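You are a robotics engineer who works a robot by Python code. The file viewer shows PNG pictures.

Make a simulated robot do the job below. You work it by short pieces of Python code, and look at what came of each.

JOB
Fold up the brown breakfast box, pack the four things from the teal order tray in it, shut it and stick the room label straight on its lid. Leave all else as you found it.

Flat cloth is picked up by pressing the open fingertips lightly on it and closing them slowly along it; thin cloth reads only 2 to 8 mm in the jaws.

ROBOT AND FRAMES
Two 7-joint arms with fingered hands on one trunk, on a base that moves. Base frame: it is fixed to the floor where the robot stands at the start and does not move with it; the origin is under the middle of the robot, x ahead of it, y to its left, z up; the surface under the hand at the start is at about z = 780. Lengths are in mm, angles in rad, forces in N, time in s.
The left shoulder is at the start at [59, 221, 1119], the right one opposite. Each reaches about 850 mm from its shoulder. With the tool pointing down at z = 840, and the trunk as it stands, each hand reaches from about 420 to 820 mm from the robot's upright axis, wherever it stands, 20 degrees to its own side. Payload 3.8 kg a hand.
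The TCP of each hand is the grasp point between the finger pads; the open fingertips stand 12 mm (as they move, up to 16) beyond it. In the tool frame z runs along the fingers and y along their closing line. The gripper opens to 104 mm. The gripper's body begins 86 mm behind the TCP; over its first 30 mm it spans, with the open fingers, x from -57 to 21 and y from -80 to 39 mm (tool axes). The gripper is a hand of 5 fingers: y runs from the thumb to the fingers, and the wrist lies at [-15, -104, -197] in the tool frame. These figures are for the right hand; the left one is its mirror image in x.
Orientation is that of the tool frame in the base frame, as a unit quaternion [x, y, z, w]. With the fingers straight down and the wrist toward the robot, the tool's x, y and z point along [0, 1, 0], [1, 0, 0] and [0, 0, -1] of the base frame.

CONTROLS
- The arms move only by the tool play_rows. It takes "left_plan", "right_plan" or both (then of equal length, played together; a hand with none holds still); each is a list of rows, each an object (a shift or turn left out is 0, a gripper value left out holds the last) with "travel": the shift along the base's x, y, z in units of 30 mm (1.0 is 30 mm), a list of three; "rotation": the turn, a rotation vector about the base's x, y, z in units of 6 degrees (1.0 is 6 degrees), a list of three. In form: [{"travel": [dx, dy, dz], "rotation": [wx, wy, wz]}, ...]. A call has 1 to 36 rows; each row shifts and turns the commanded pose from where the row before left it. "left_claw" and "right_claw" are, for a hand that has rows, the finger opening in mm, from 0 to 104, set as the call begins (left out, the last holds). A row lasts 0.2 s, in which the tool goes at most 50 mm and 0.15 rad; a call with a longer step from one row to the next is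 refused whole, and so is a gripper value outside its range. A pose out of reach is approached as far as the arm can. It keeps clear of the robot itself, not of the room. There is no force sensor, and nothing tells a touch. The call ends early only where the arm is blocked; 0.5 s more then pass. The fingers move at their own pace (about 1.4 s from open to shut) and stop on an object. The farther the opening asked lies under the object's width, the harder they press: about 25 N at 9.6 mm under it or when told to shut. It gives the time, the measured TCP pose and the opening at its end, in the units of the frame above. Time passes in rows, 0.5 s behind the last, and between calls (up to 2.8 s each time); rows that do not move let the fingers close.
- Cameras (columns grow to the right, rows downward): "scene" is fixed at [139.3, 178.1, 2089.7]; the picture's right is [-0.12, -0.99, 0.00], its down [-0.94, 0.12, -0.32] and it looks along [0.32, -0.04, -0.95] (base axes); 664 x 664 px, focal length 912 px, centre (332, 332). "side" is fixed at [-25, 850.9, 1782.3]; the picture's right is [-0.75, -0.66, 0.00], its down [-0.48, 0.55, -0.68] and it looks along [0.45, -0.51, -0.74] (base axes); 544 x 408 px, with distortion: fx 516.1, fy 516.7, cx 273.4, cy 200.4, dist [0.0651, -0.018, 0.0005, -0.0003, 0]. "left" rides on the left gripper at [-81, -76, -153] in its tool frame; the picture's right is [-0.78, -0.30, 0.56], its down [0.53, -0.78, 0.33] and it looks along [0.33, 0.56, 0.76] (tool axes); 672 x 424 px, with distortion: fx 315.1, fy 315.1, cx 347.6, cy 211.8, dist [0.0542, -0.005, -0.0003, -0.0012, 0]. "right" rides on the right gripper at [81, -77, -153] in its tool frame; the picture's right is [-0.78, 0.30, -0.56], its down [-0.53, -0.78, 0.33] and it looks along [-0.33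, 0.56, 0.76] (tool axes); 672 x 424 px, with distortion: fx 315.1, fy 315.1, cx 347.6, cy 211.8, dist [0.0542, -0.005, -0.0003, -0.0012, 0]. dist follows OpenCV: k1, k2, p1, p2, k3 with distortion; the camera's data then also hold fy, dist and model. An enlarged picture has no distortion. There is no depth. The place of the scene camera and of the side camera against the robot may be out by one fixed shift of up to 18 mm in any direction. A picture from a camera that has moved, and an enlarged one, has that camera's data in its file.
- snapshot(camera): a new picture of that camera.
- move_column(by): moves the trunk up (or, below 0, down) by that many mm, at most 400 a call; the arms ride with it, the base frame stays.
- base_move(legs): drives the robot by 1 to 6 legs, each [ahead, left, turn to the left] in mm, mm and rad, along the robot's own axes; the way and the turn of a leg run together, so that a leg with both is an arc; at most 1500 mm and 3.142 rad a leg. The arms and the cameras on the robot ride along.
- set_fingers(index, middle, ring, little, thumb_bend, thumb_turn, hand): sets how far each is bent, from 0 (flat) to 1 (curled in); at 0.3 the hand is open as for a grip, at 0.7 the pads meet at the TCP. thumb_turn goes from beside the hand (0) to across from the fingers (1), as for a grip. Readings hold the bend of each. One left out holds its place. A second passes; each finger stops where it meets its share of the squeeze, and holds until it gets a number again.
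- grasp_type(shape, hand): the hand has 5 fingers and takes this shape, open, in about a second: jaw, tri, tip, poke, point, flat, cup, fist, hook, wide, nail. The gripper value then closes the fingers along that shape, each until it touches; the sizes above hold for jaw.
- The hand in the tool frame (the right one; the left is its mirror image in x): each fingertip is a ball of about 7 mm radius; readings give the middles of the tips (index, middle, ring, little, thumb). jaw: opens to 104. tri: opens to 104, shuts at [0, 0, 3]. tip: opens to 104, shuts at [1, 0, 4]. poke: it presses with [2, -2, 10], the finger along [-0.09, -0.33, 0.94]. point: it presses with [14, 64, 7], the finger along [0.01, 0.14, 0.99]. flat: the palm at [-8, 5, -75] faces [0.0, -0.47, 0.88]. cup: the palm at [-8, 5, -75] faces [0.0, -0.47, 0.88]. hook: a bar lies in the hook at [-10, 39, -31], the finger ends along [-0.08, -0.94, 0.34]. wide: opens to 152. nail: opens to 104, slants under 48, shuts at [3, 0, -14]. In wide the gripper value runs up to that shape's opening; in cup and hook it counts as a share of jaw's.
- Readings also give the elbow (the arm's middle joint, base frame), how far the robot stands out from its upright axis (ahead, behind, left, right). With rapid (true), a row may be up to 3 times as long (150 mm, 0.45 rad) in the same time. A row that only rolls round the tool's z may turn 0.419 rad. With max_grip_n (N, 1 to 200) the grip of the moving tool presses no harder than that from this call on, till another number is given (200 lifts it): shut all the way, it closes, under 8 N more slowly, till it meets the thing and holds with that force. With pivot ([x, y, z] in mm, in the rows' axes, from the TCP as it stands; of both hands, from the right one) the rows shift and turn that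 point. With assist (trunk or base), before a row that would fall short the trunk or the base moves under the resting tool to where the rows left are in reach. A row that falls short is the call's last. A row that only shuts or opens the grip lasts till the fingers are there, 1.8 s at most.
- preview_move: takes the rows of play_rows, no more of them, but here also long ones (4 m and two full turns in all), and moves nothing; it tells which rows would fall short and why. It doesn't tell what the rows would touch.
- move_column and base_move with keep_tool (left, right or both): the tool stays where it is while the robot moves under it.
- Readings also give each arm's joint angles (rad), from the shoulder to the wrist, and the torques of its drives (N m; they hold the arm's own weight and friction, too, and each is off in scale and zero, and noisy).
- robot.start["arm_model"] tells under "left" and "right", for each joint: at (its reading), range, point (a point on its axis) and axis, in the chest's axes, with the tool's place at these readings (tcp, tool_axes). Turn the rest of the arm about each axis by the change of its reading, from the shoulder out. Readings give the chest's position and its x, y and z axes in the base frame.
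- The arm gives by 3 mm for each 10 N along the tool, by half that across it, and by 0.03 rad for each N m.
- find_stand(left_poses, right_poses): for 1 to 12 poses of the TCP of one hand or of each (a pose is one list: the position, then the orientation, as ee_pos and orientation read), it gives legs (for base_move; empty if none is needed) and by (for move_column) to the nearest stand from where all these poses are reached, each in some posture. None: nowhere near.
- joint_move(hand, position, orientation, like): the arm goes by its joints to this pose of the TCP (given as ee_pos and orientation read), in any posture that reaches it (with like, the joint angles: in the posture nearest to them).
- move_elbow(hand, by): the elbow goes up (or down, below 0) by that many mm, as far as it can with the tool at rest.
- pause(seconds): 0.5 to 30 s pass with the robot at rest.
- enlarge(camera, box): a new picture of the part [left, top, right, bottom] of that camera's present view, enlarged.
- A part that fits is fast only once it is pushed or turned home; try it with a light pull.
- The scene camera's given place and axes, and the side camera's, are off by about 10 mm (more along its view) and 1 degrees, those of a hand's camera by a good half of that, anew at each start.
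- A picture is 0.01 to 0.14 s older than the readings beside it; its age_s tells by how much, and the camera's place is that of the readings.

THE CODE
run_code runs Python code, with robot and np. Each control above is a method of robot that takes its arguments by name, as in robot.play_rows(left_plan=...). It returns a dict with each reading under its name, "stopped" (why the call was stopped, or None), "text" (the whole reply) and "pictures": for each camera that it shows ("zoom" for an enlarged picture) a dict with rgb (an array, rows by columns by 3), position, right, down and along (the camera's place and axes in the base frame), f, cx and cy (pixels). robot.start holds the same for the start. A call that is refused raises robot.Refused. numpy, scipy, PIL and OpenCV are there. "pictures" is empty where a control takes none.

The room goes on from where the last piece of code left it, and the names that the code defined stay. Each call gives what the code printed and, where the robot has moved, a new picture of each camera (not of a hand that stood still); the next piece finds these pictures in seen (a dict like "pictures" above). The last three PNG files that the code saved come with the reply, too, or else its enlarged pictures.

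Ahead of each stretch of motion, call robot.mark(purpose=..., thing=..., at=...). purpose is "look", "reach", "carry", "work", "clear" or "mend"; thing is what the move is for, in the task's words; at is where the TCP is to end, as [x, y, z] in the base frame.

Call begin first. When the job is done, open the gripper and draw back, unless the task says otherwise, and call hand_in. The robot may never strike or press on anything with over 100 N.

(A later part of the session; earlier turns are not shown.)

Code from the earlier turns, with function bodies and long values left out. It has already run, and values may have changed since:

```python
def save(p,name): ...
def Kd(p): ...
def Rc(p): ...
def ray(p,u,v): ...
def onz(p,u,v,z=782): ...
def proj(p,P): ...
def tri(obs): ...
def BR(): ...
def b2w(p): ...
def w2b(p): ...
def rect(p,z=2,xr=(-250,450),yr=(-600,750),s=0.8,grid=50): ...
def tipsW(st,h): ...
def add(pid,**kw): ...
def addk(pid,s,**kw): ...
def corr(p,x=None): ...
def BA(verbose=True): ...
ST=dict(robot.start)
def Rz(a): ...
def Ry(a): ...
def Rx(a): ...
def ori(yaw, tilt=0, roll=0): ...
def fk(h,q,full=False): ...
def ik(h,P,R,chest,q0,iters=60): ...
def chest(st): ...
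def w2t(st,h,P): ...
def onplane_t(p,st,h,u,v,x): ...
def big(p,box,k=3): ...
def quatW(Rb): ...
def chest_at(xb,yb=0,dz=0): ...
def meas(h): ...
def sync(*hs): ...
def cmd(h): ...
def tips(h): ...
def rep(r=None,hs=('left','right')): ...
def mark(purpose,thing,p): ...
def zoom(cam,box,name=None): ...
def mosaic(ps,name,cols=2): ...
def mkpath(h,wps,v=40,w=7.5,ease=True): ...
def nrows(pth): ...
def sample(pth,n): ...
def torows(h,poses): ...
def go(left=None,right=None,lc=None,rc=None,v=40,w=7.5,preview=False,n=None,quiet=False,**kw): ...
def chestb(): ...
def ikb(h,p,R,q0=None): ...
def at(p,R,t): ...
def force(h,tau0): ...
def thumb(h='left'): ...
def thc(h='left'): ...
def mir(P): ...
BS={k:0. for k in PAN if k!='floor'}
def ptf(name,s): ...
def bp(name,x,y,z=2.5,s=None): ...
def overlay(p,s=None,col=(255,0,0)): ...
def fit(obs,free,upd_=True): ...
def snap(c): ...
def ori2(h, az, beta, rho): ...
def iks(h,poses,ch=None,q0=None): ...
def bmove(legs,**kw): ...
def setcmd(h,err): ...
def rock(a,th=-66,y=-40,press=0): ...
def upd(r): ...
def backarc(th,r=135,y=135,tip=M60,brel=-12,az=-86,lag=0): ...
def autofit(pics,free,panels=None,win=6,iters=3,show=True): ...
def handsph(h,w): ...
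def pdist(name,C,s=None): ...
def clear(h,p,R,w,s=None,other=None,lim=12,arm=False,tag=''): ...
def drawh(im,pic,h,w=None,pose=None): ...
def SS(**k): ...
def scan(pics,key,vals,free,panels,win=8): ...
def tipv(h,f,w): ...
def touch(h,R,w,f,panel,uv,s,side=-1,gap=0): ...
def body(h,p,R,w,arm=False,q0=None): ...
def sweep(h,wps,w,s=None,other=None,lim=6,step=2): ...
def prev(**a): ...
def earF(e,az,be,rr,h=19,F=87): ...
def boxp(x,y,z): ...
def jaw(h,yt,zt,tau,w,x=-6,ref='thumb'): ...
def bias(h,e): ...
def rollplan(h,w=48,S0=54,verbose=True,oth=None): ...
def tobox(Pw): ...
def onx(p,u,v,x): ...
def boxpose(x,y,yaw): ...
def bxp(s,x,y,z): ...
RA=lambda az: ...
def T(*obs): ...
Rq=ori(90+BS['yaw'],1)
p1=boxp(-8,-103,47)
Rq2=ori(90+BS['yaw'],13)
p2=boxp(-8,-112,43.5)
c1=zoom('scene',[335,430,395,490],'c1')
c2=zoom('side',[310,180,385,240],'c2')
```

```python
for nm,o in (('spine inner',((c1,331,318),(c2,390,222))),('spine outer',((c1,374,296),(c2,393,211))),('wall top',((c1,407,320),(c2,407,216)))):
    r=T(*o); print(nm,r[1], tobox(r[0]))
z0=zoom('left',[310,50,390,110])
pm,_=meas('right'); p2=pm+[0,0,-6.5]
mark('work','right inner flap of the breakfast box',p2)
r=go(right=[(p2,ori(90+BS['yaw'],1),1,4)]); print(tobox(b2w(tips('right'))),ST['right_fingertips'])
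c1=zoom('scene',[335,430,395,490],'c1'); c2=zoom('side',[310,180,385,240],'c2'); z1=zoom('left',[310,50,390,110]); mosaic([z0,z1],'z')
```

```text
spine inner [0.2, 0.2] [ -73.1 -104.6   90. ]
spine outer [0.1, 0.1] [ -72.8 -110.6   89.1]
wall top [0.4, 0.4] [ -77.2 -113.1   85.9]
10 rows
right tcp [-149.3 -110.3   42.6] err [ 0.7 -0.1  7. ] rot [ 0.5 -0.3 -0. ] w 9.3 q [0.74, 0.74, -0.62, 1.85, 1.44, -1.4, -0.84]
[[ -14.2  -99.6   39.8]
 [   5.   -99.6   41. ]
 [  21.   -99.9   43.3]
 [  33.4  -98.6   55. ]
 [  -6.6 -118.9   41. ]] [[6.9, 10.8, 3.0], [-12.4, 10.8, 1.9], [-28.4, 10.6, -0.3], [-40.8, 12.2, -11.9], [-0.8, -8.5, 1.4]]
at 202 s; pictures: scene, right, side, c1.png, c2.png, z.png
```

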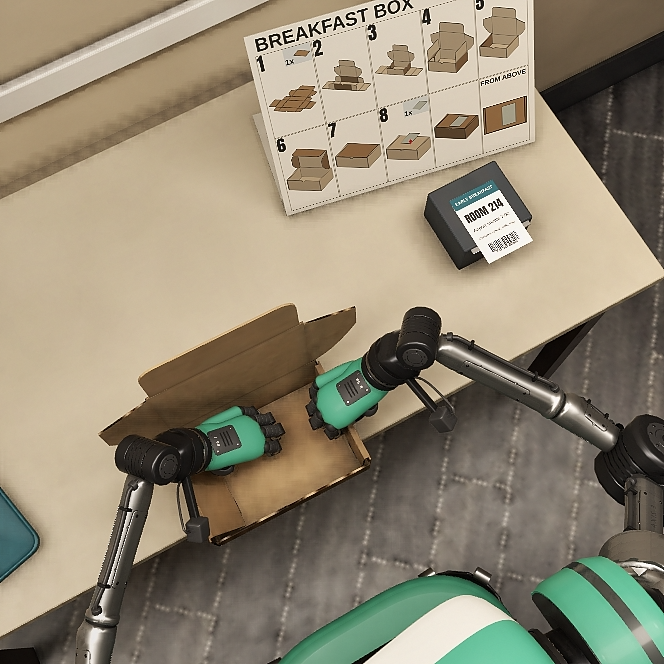

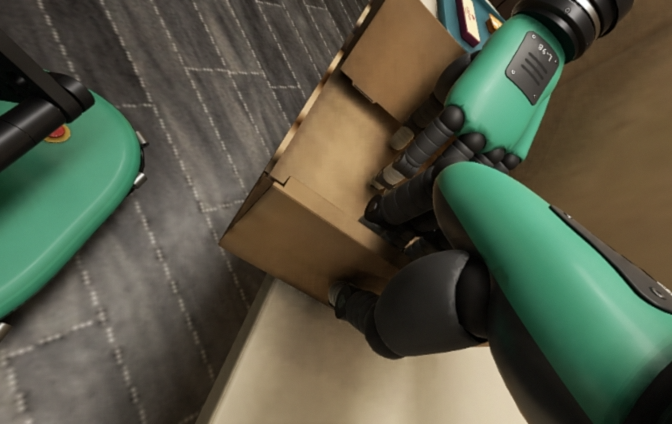

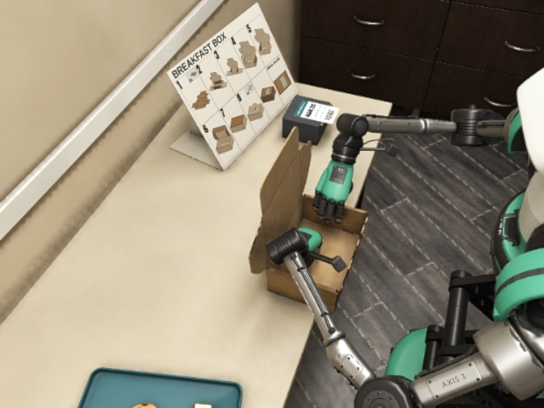

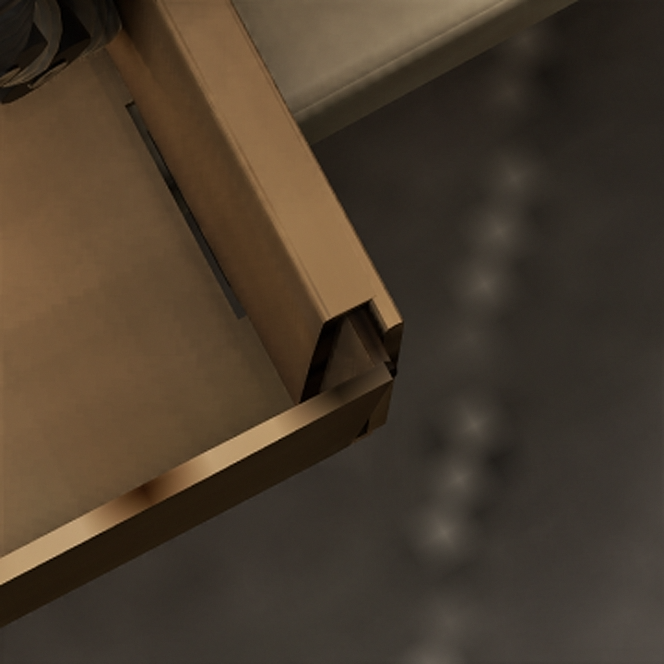

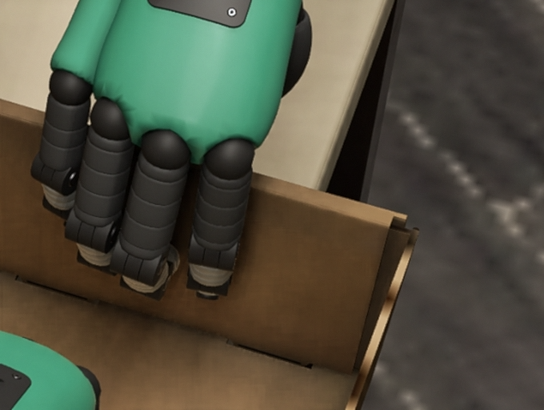

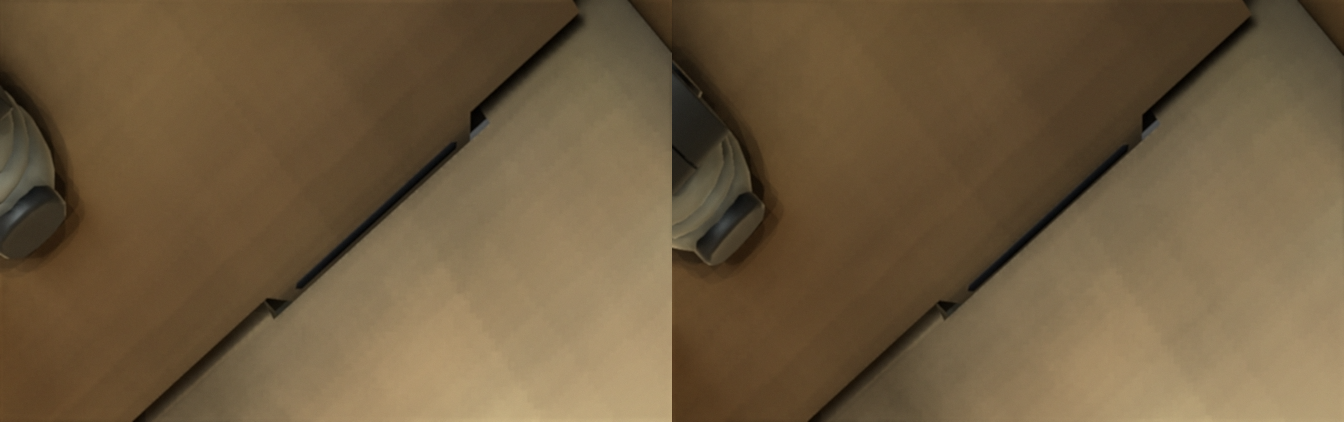

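```python
a=zoom('scene',[60,220,500,660]); b=zoom('side',[210,100,420,380])
autofit([a,b],['x','y','yaw'],['F','tuck','wR','wL'],8); 
c1=zoom('scene',[190,485,260,555],'c1'); c2=zoom('side',[262,272,352,320],'c2'); c3=zoom('right',[310,0,440,130],'c3')
print(tobox(b2w(tips('left'))))
```

```text
{'x': -144.2, 'y': 6.0, 'yaw': -1.3} n [39, 35] med 0.92
[[15.  -3.1 12.2]
 [29.9 -5.7 11.6]
 [45.7 -7.7 14.7]
 [60.8 -9.8 27.5]
 [20.7 59.4 13. ]]
at 202 s; pictures: c1.png, c2.png, c3.png
```

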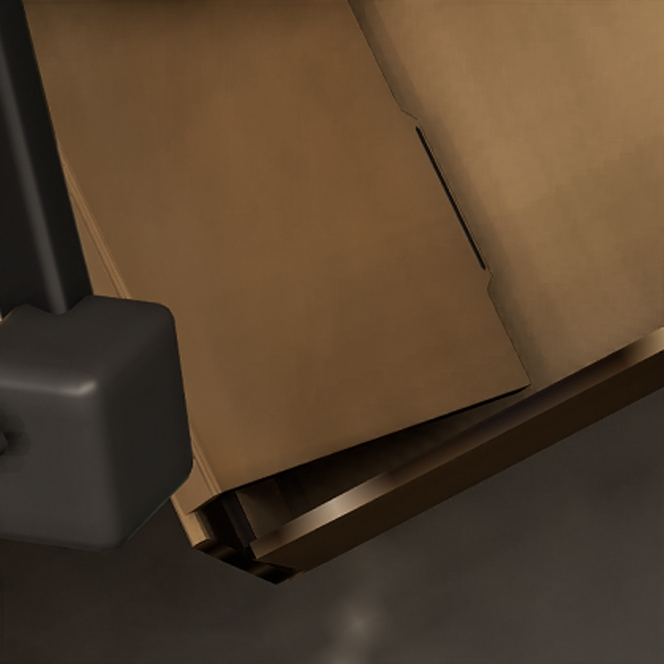

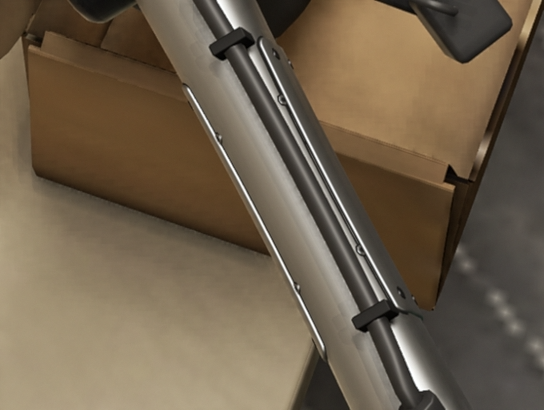

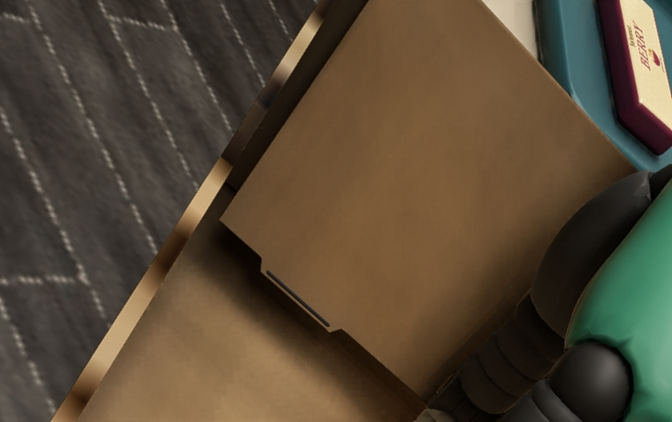

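```python
for nm,o in (('spine inner',((c1,217,492),(c2,448,164))),('spine outer',((c1,187,513),(c2,444,183))),('wall top',((c1,192,546),(c2,454,188))),('flap corner',((c1,529,385),(c3,220,220))),('bead',((c1,484,268),(c3,268,273)))):
    r=T(*o); print(nm,r[1], tobox(r[0]))
```

```text
spine inner [0.2, 0.2] [-67.3 115.8  91.4]
spine outer [0.4, 0.4] [-67.6 121.   87.6]
wall top [0.1, 0.1] [-71.8 122.2  88.4]
flap corner [0.1, 0.1] [-64.3  74.1  19.7]
bead [0.3, 0.3] [-45.5  72.7  18.1]
at 202 s; pictures: none, as the robot has not moved
```

```python
BS.update(x=-140,y=5.5,yaw=-1.3,F=86.5,B=87,spR=85,IR=95,SL=88,spL=54,IL=92)
Rl=ori(-90+BS['yaw'],1); pm,_=meas('left')
Lp=[(pm+[0,0,8],None,9),(pm+[-3,-2,55],None,26),(boxp(2,42,112),Rl,28),(boxp(-8,100,112),None,28),(boxp(-8,101,75),None,24),(boxp(-8,101,42),None,14)]
sweep('left',Lp,60,other=body('right',*meas('right'),9,True),lim=8)
mark('mend','left inner flap of the breakfast box',Lp[-1][0])
r=go(left=Lp,lc=60)
a=zoom('scene',[60,220,500,660]); b=zoom('side',[210,100,420,380]); rr=snap('right')
autofit([a,b],['x','y','yaw'],['F','tuck','wR','wL'],8); print(tobox(b2w(tips('left')))); rep(None,['right'])
mosaic([overlay(a),overlay(rr)],'o')
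```

```text
sweep left 13 {'floor': (-4, 'thumbtip', 0), 'IL': (-10, 'thumb1', 0), 'table': (-1, 'thumbtip', 0), 'SL': (6, 'thumb1', 12), 'spL': (7, 'thumb1', 12)}
13 rows
left tcp [-147.9  106.7   41.2] err [-2.2 -0.  -0.8] rot [ 0.2 -0.1  0.1] w 61.3 q [0.86, 0.75, -0.76, 1.81, 1.5, -1.36, -0.87]
{'x': -134.2, 'y': 6.9, 'yaw': -2.7} n [41, 43] med 0.74
[[-23.8  61.4  38.3]
 [ -5.8  62.   37.8]
 [  9.6  62.2  40.7]
 [ 26.1  59.7  54.2]
 [-18.7 137.5  37.4]]
right tcp [-148.9 -107.8   42.4] err [1.2 2.4 6.8] rot [ 0.1 -0.2  0.1] w 8.6 q [0.75, 0.74, -0.62, 1.85, 1.44, -1.41, -0.83]
at 206 s; pictures: scene, left, side, o.png
```

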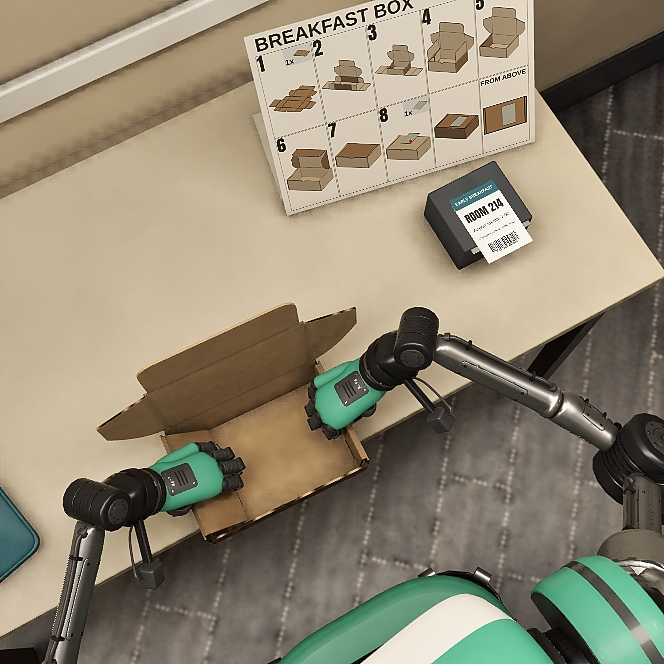

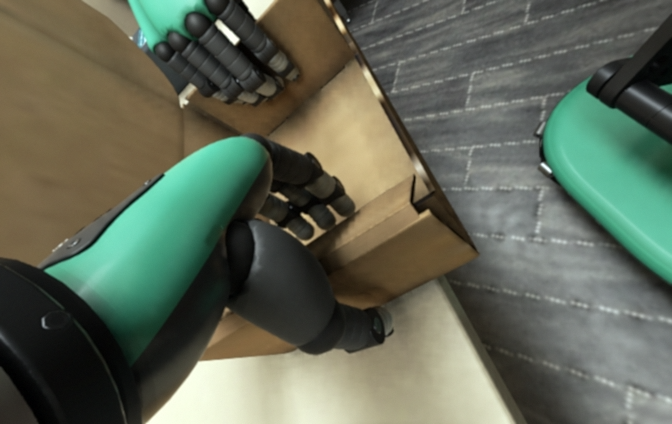

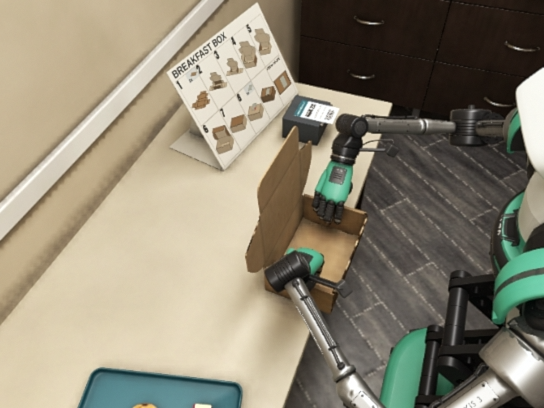

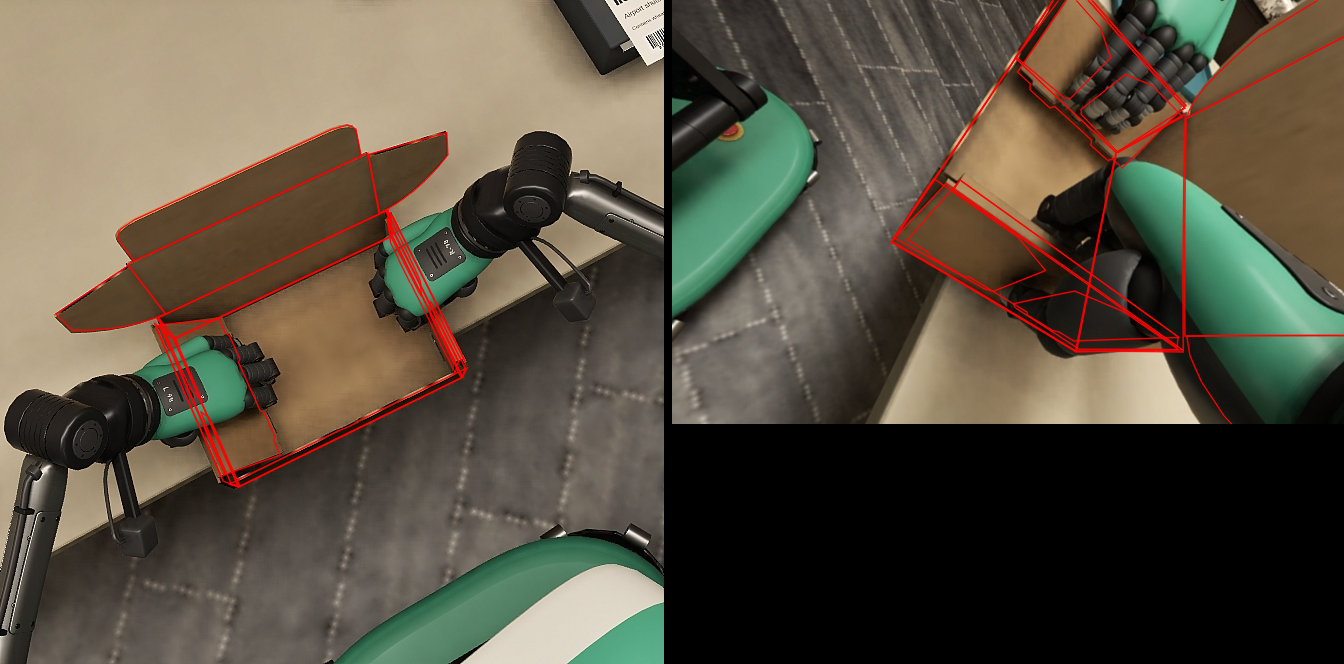

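```python
Rl=ori(-90+BS['yaw'],7); p2=boxp(-10,115.5,42)
mark('mend','left inner flap of the breakfast box',p2)
r=go(left=[(p2,Rl,6),(None,None,6,3)],lc=0); print(tobox(b2w(tips('left'))),ST['left_fingertips'])
c1=zoom('scene',[185,490,245,550],'c1'); c2=zoom('side',[292,277,352,322],'c2'); c3=zoom('right',[320,10,440,110],'c3')
```

```text
7 rows
left tcp [-139.7  121.6   41.1] err [-1.  -1.2 -0.9] rot [ 0.1 -0.   0.1] w 30.4 q [0.82, 0.77, -0.7, 1.74, 1.62, -1.35, -1.01]
[[-16.8  85.1  40.1]
 [  0.   83.3  40.6]
 [ 16.6  87.3  44.7]
 [ 32.6  93.3  56. ]
 [-11.  128.7  35.9]] [[-5.9, 28.9, 4.5], [10.9, 30.7, 4.2], [27.5, 27.3, -0.3], [43.5, 22.7, -12.2], [0.0, -14.9, 3.4]]
at 208 s; pictures: scene, left, side, c1.png, c2.png, c3.png
```

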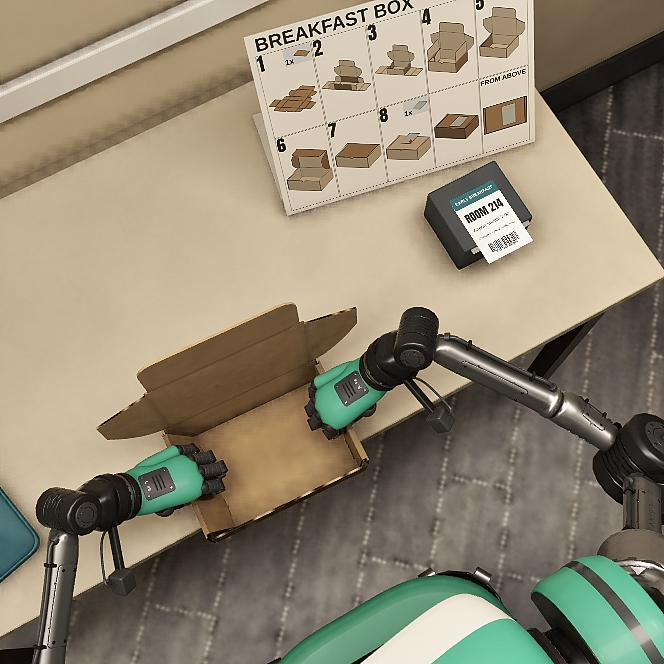

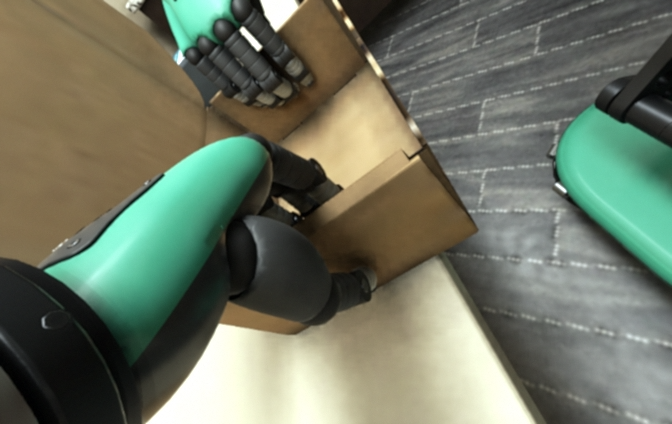

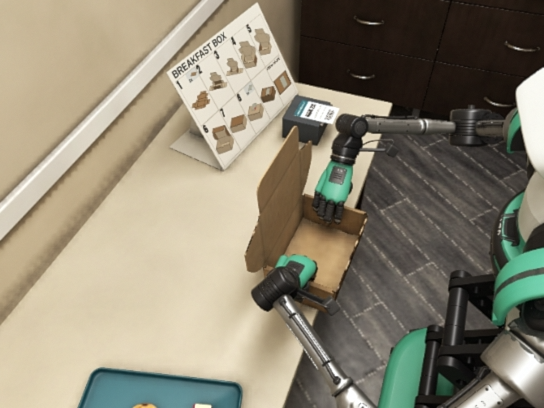

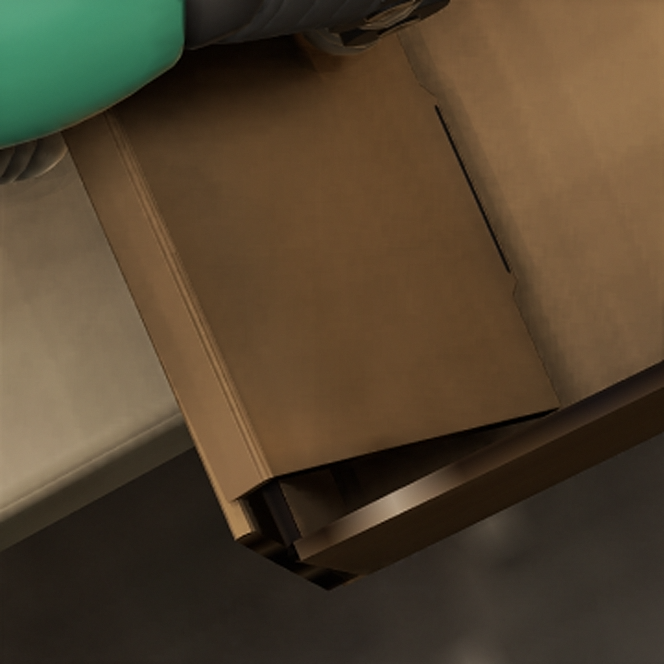

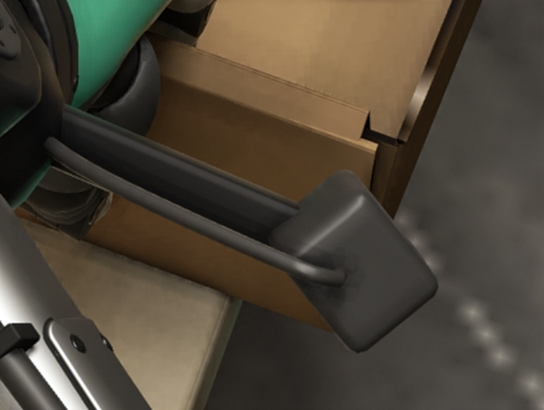

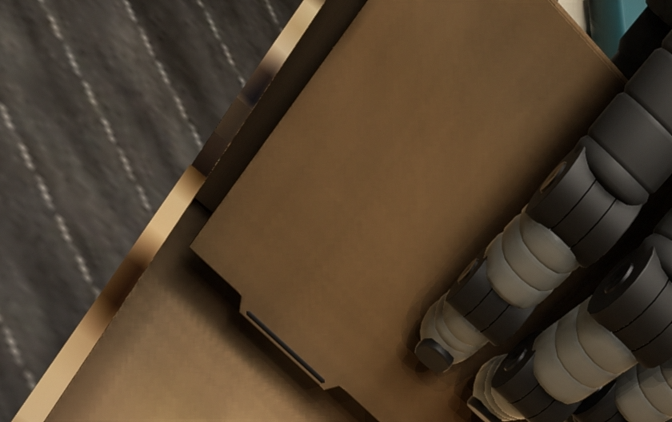

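```python
c4=zoom('scene',[145,410,205,470],'c4'); c5=zoom('scene',[295,335,355,395],'c5'); c6=zoom('right',[420,180,600,424],'c6')
```

```text
at 208 s; pictures: c4.png, c5.png, c6.png
```

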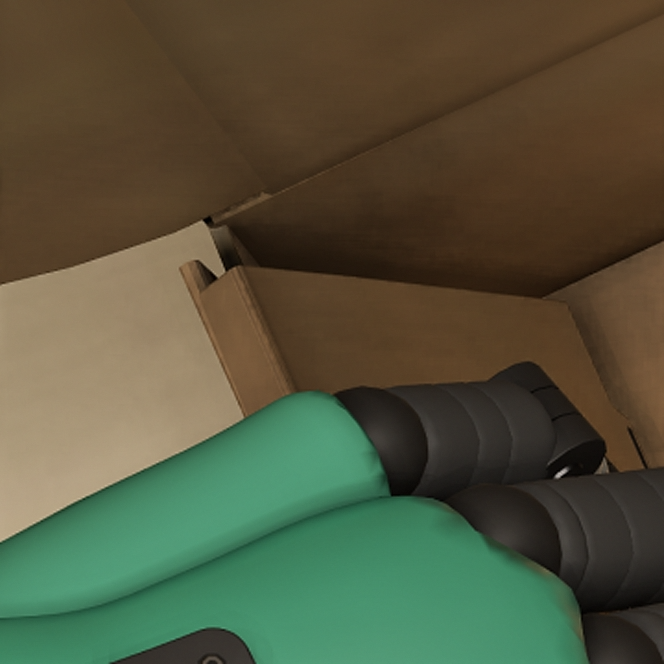

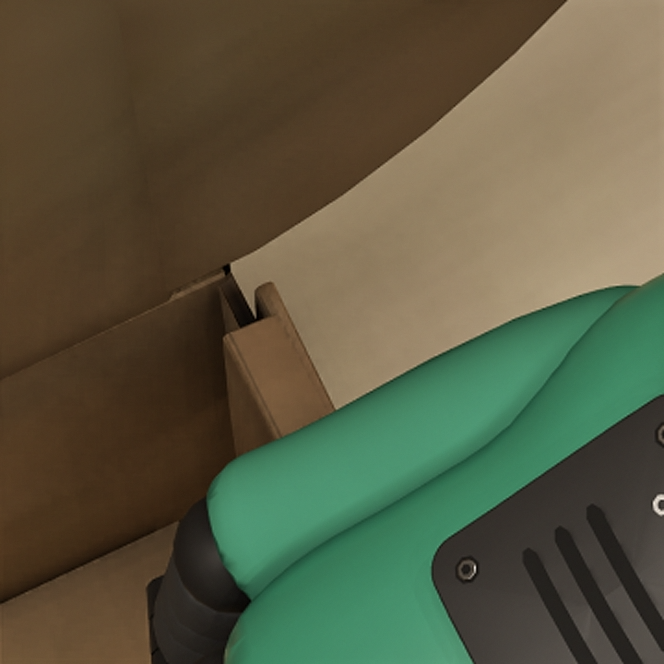

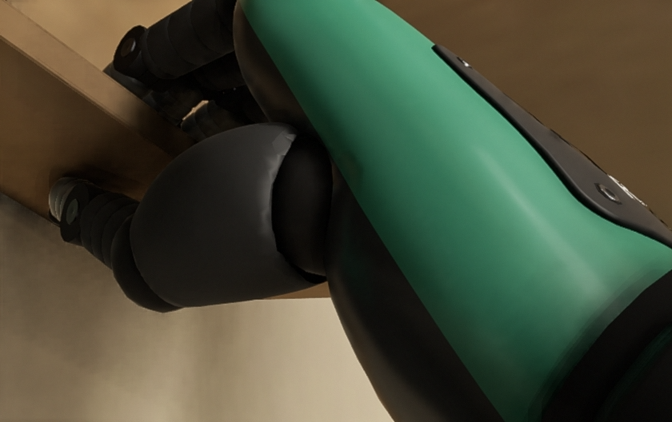

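```python
c4=zoom('left',[375,125,455,175],'c4'); c5=zoom('right',[360,0,440,50],'c5'); c6=zoom('scene',[197,522,227,552],'c6')
```

```text
at 208 s; pictures: c4.png, c5.png, c6.png
```

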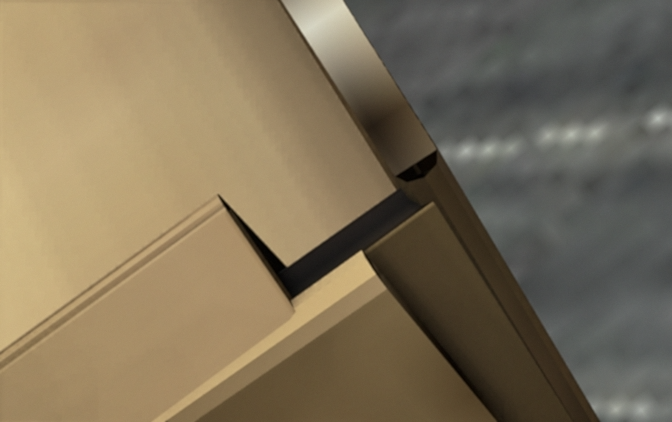

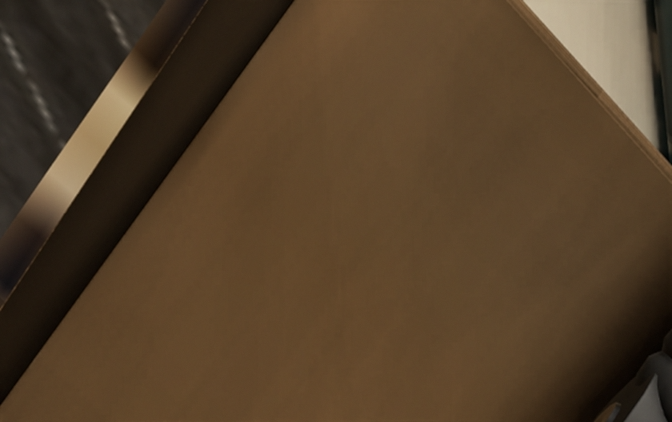

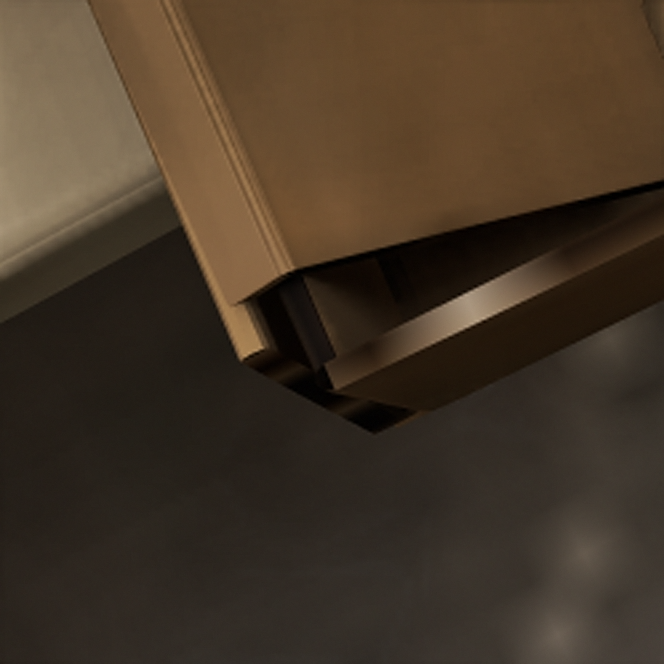

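```python
Rl=ori(-90+BS['yaw'],-6)
p1=at(boxp(-2,124.5,58),Rl,tipv('left','thumb',42)); clear('left',p1,Rl,42,SS(SL=90),lim=5)
mark('mend','left inner flap of the breakfast box',p1)
r=go(left=[(boxp(-8,104,46),ori(-90+BS['yaw'],3),6),(p1,Rl,6)],lc=42); print(tobox(b2w(tips('left'))))
c4=zoom('scene',[197,522,227,552],'c4'); c5=zoom('scene',[152,422,182,452],'c5')
```

```text
 left [-131.6  102.7   57.7] ['eFL:thumb0 3', 'SL:thumb1 -5', 'spL:thumb1 -4', 'IL:thumb1 0']
6 rows
left tcp [-132.5  103.3   56.3] err [-0.9  0.5 -1.4] rot [ 0.3 -0.1  0.2] w 42.4 q [0.99, 0.67, -0.83, 1.75, 1.42, -1.48, -0.81]
[[ -9.   68.5  48.9]
 [  8.5  69.2  49.1]
 [ 24.8  68.8  53.6]
 [ 40.1  65.1  65. ]
 [ -3.5 127.3  56.5]]
at 210 s; pictures: scene, left, side, c4.png, c5.png
```

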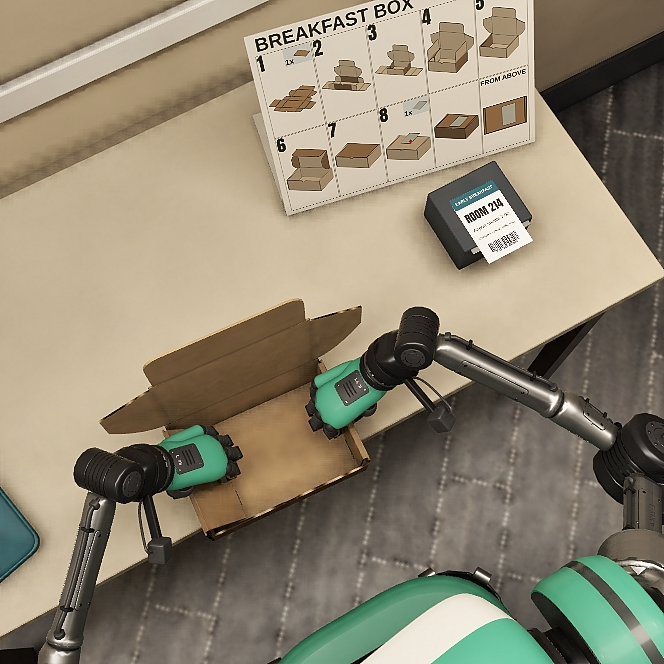

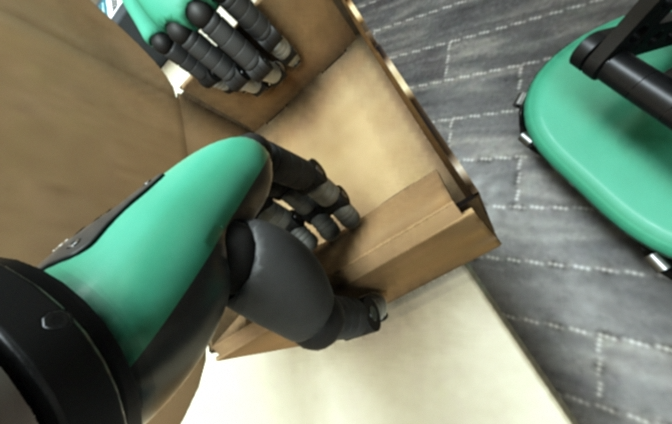

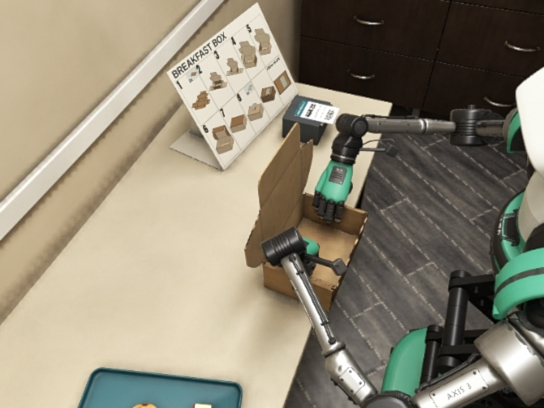

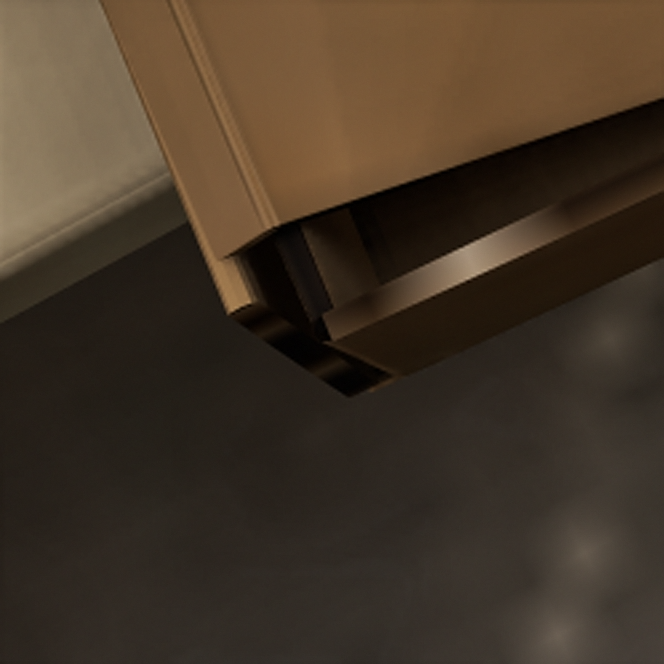

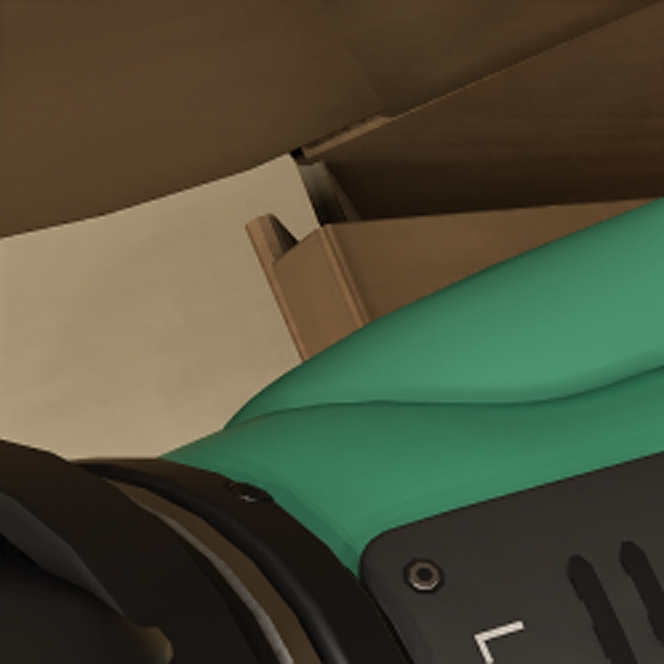

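```python
ey=Rz(BS['yaw'])@np.array([0,1.,0]); p1=cmd('left')[0]-5.5*ey
mark('mend','left inner flap of the breakfast box',p1)
r=go(left=[(p1,None,3)]); print(tobox(b2w(tips('left'))),ST['left_fingertips'][4]); rep(None,['right'])
c4=zoom('scene',[197,520,227,550],'c4'); c5=zoom('scene',[152,420,182,450],'c5')
```

```text
2 rows
left tcp [-132.5  100.    55.8] err [-0.6  2.8 -1.9] rot [ 0.2 -0.2  0.2] w 41.9 q [1.0, 0.66, -0.83, 1.75, 1.42, -1.48, -0.8]
[[ -8.8  65.2  48.4]
 [  8.7  66.   48.6]
 [ 25.   65.5  53.2]
 [ 40.2  61.9  64.6]
 [ -1.9 125.8  55.5]] [1.0, -32.5, 3.9]
right tcp [-148.1 -109.8   42.6] err [1.9 0.4 7. ] rot [-0.1  0.1  0.1] w 9.3 q [0.75, 0.74, -0.62, 1.85, 1.44, -1.41, -0.84]
at 211 s; pictures: scene, left, side, c4.png, c5.png
```

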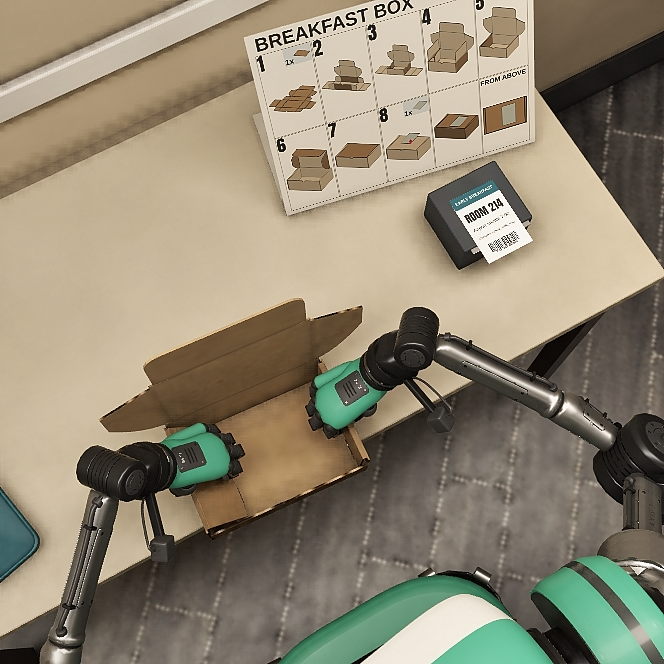

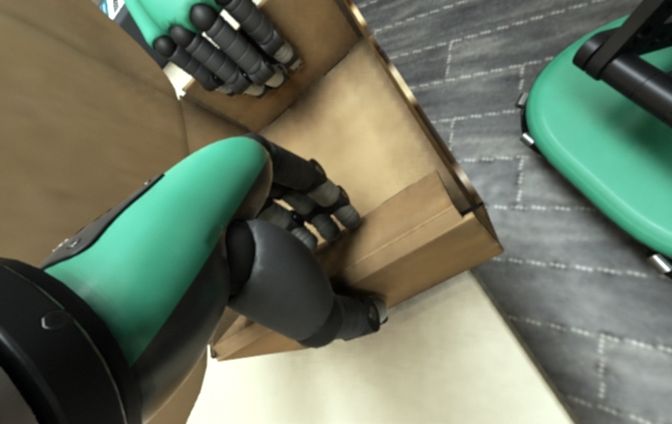

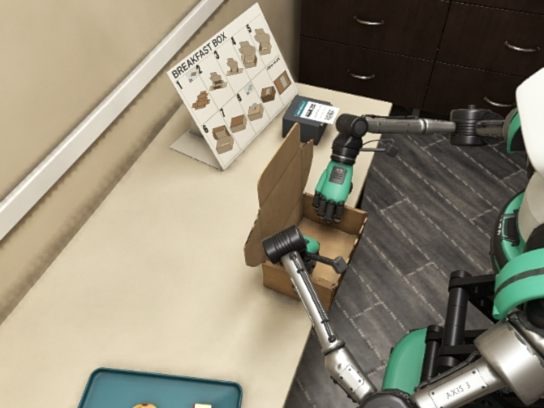

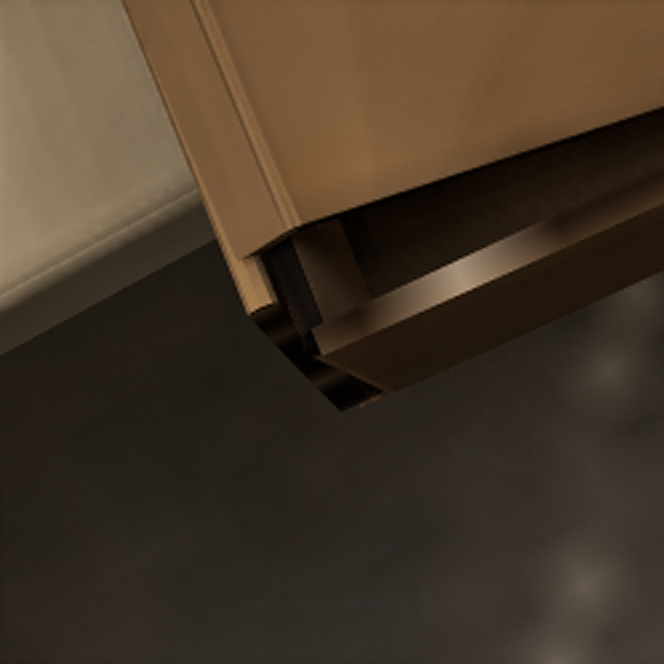

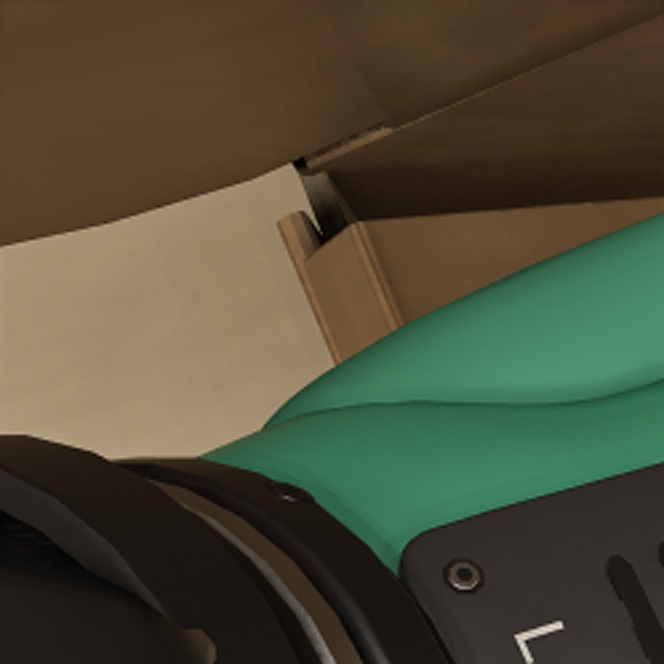

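```python
p2=boxp(-3,110,52); Rl=ori(-90+BS['yaw'],-3)
mark('mend','left inner flap of the breakfast box',p2)
r=go(left=[(p2,Rl,4.5),(None,None,6,1)],lc=6); print(tobox(b2w(tips('left'))),ST['left_fingertips'])
c4=zoom('scene',[197,520,227,550],'c4'); c5=zoom('scene',[152,420,182,450],'c5'); c3=zoom('right',[320,10,440,110],'c3')
```

```text
7 rows
left tcp [-131.2  116.6   52. ] err [ 0.7 -0.3  0. ] rot [ 0.   0.1 -0.5] w 8.0 q [0.94, 0.71, -0.78, 1.74, 1.48, -1.45, -0.88]
[[ -7.3 103.8  49.2]
 [  7.6 102.8  49.7]
 [ 24.5 102.6  51.8]
 [ 40.5 103.4  63.4]
 [ -2.5 122.5  51.6]] [[-5.0, 6.1, 2.5], [9.9, 6.9, 1.9], [26.8, 6.9, -0.2], [42.8, 5.3, -11.8], [-0.3, -12.7, 1.1]]
at 212 s; pictures: scene, left, side, c4.png, c5.png, c3.png
```

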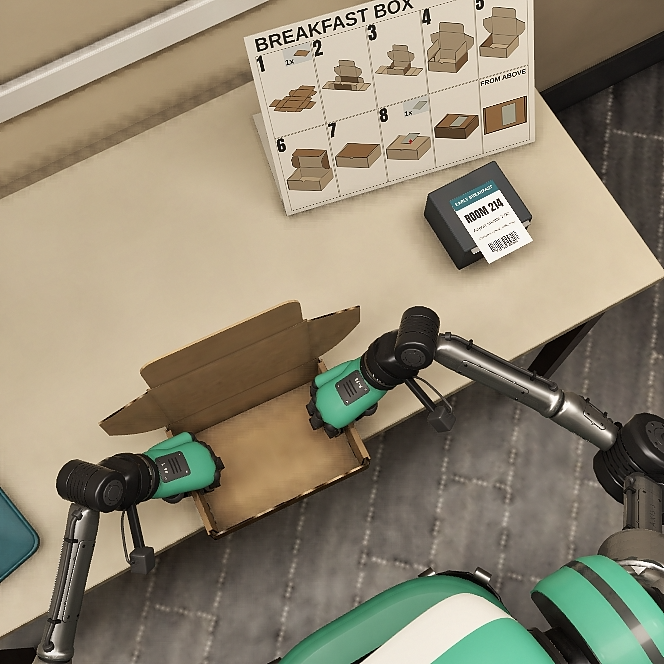

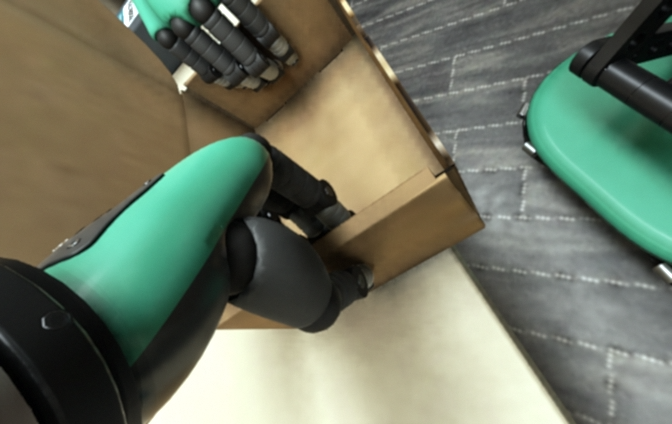

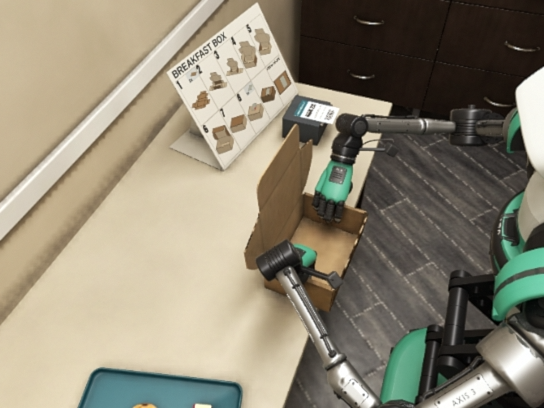

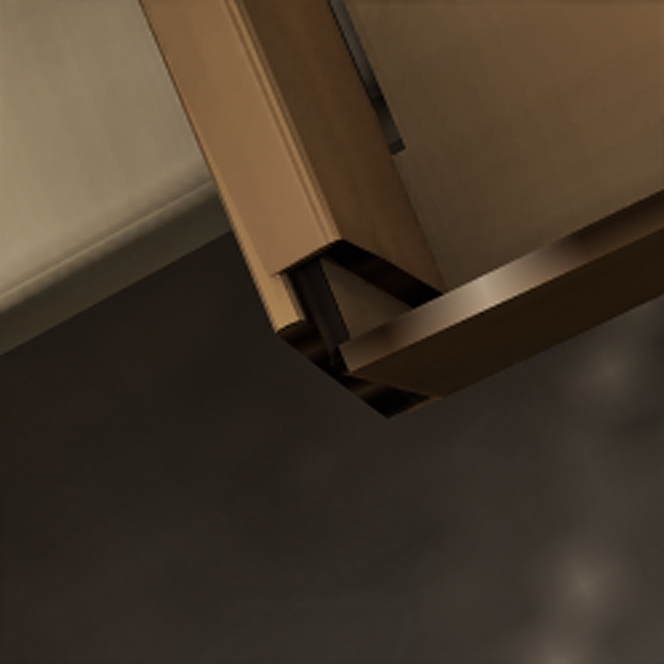

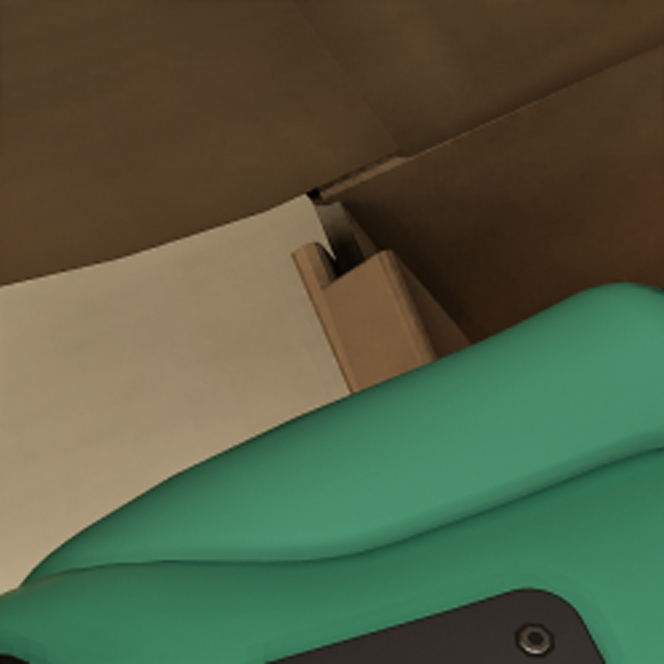

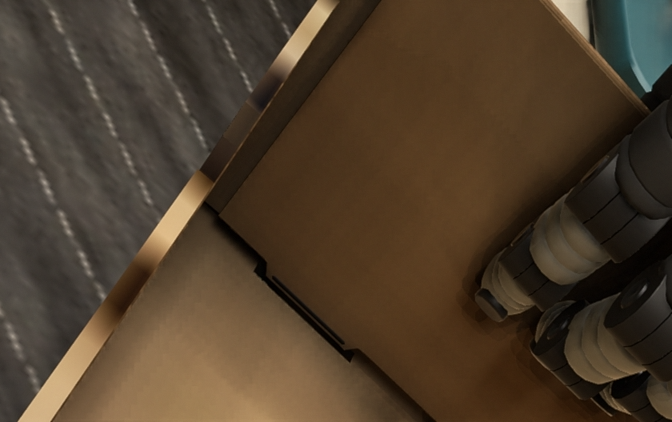

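```python
z0=zoom('right',[350,62,400,102])
p2=boxp(-3,112,38); Rl=ori(-90+BS['yaw'],-9)
mark('mend','left inner flap of the breakfast box',p2)
r=go(left=[(boxp(-3,112,51),None,6,2),(p2,Rl,3.5)],lc=0); print(tobox(b2w(tips('left'))),ST['left_fingertips'])
c4=zoom('scene',[197,520,227,550],'c4'); z1=zoom('right',[350,62,400,102]); mosaic([z0,z1],'z')
```

```text
7 rows
left tcp [-133.3  115.4   50.4] err [-1.4 -3.5 12.4] rot [-0.6 -0.5 -0.3] w 4.6 q [0.98, 0.69, -0.84, 1.76, 1.4, -1.48, -0.82]
[[-10.5 103.6  45.7]
 [  6.7 104.1  47.7]
 [ 23.7 102.4  50.4]
 [ 38.8 102.5  63.1]
 [ -4.6 121.1  50.2]] [[-6.3, 5.5, 3.9], [11.0, 4.7, 2.1], [28.0, 5.9, -0.6], [43.2, 3.9, -13.0], [-0.4, -12.5, 2.0]]
at 214 s; pictures: scene, left, side, c4.png, z.png
```

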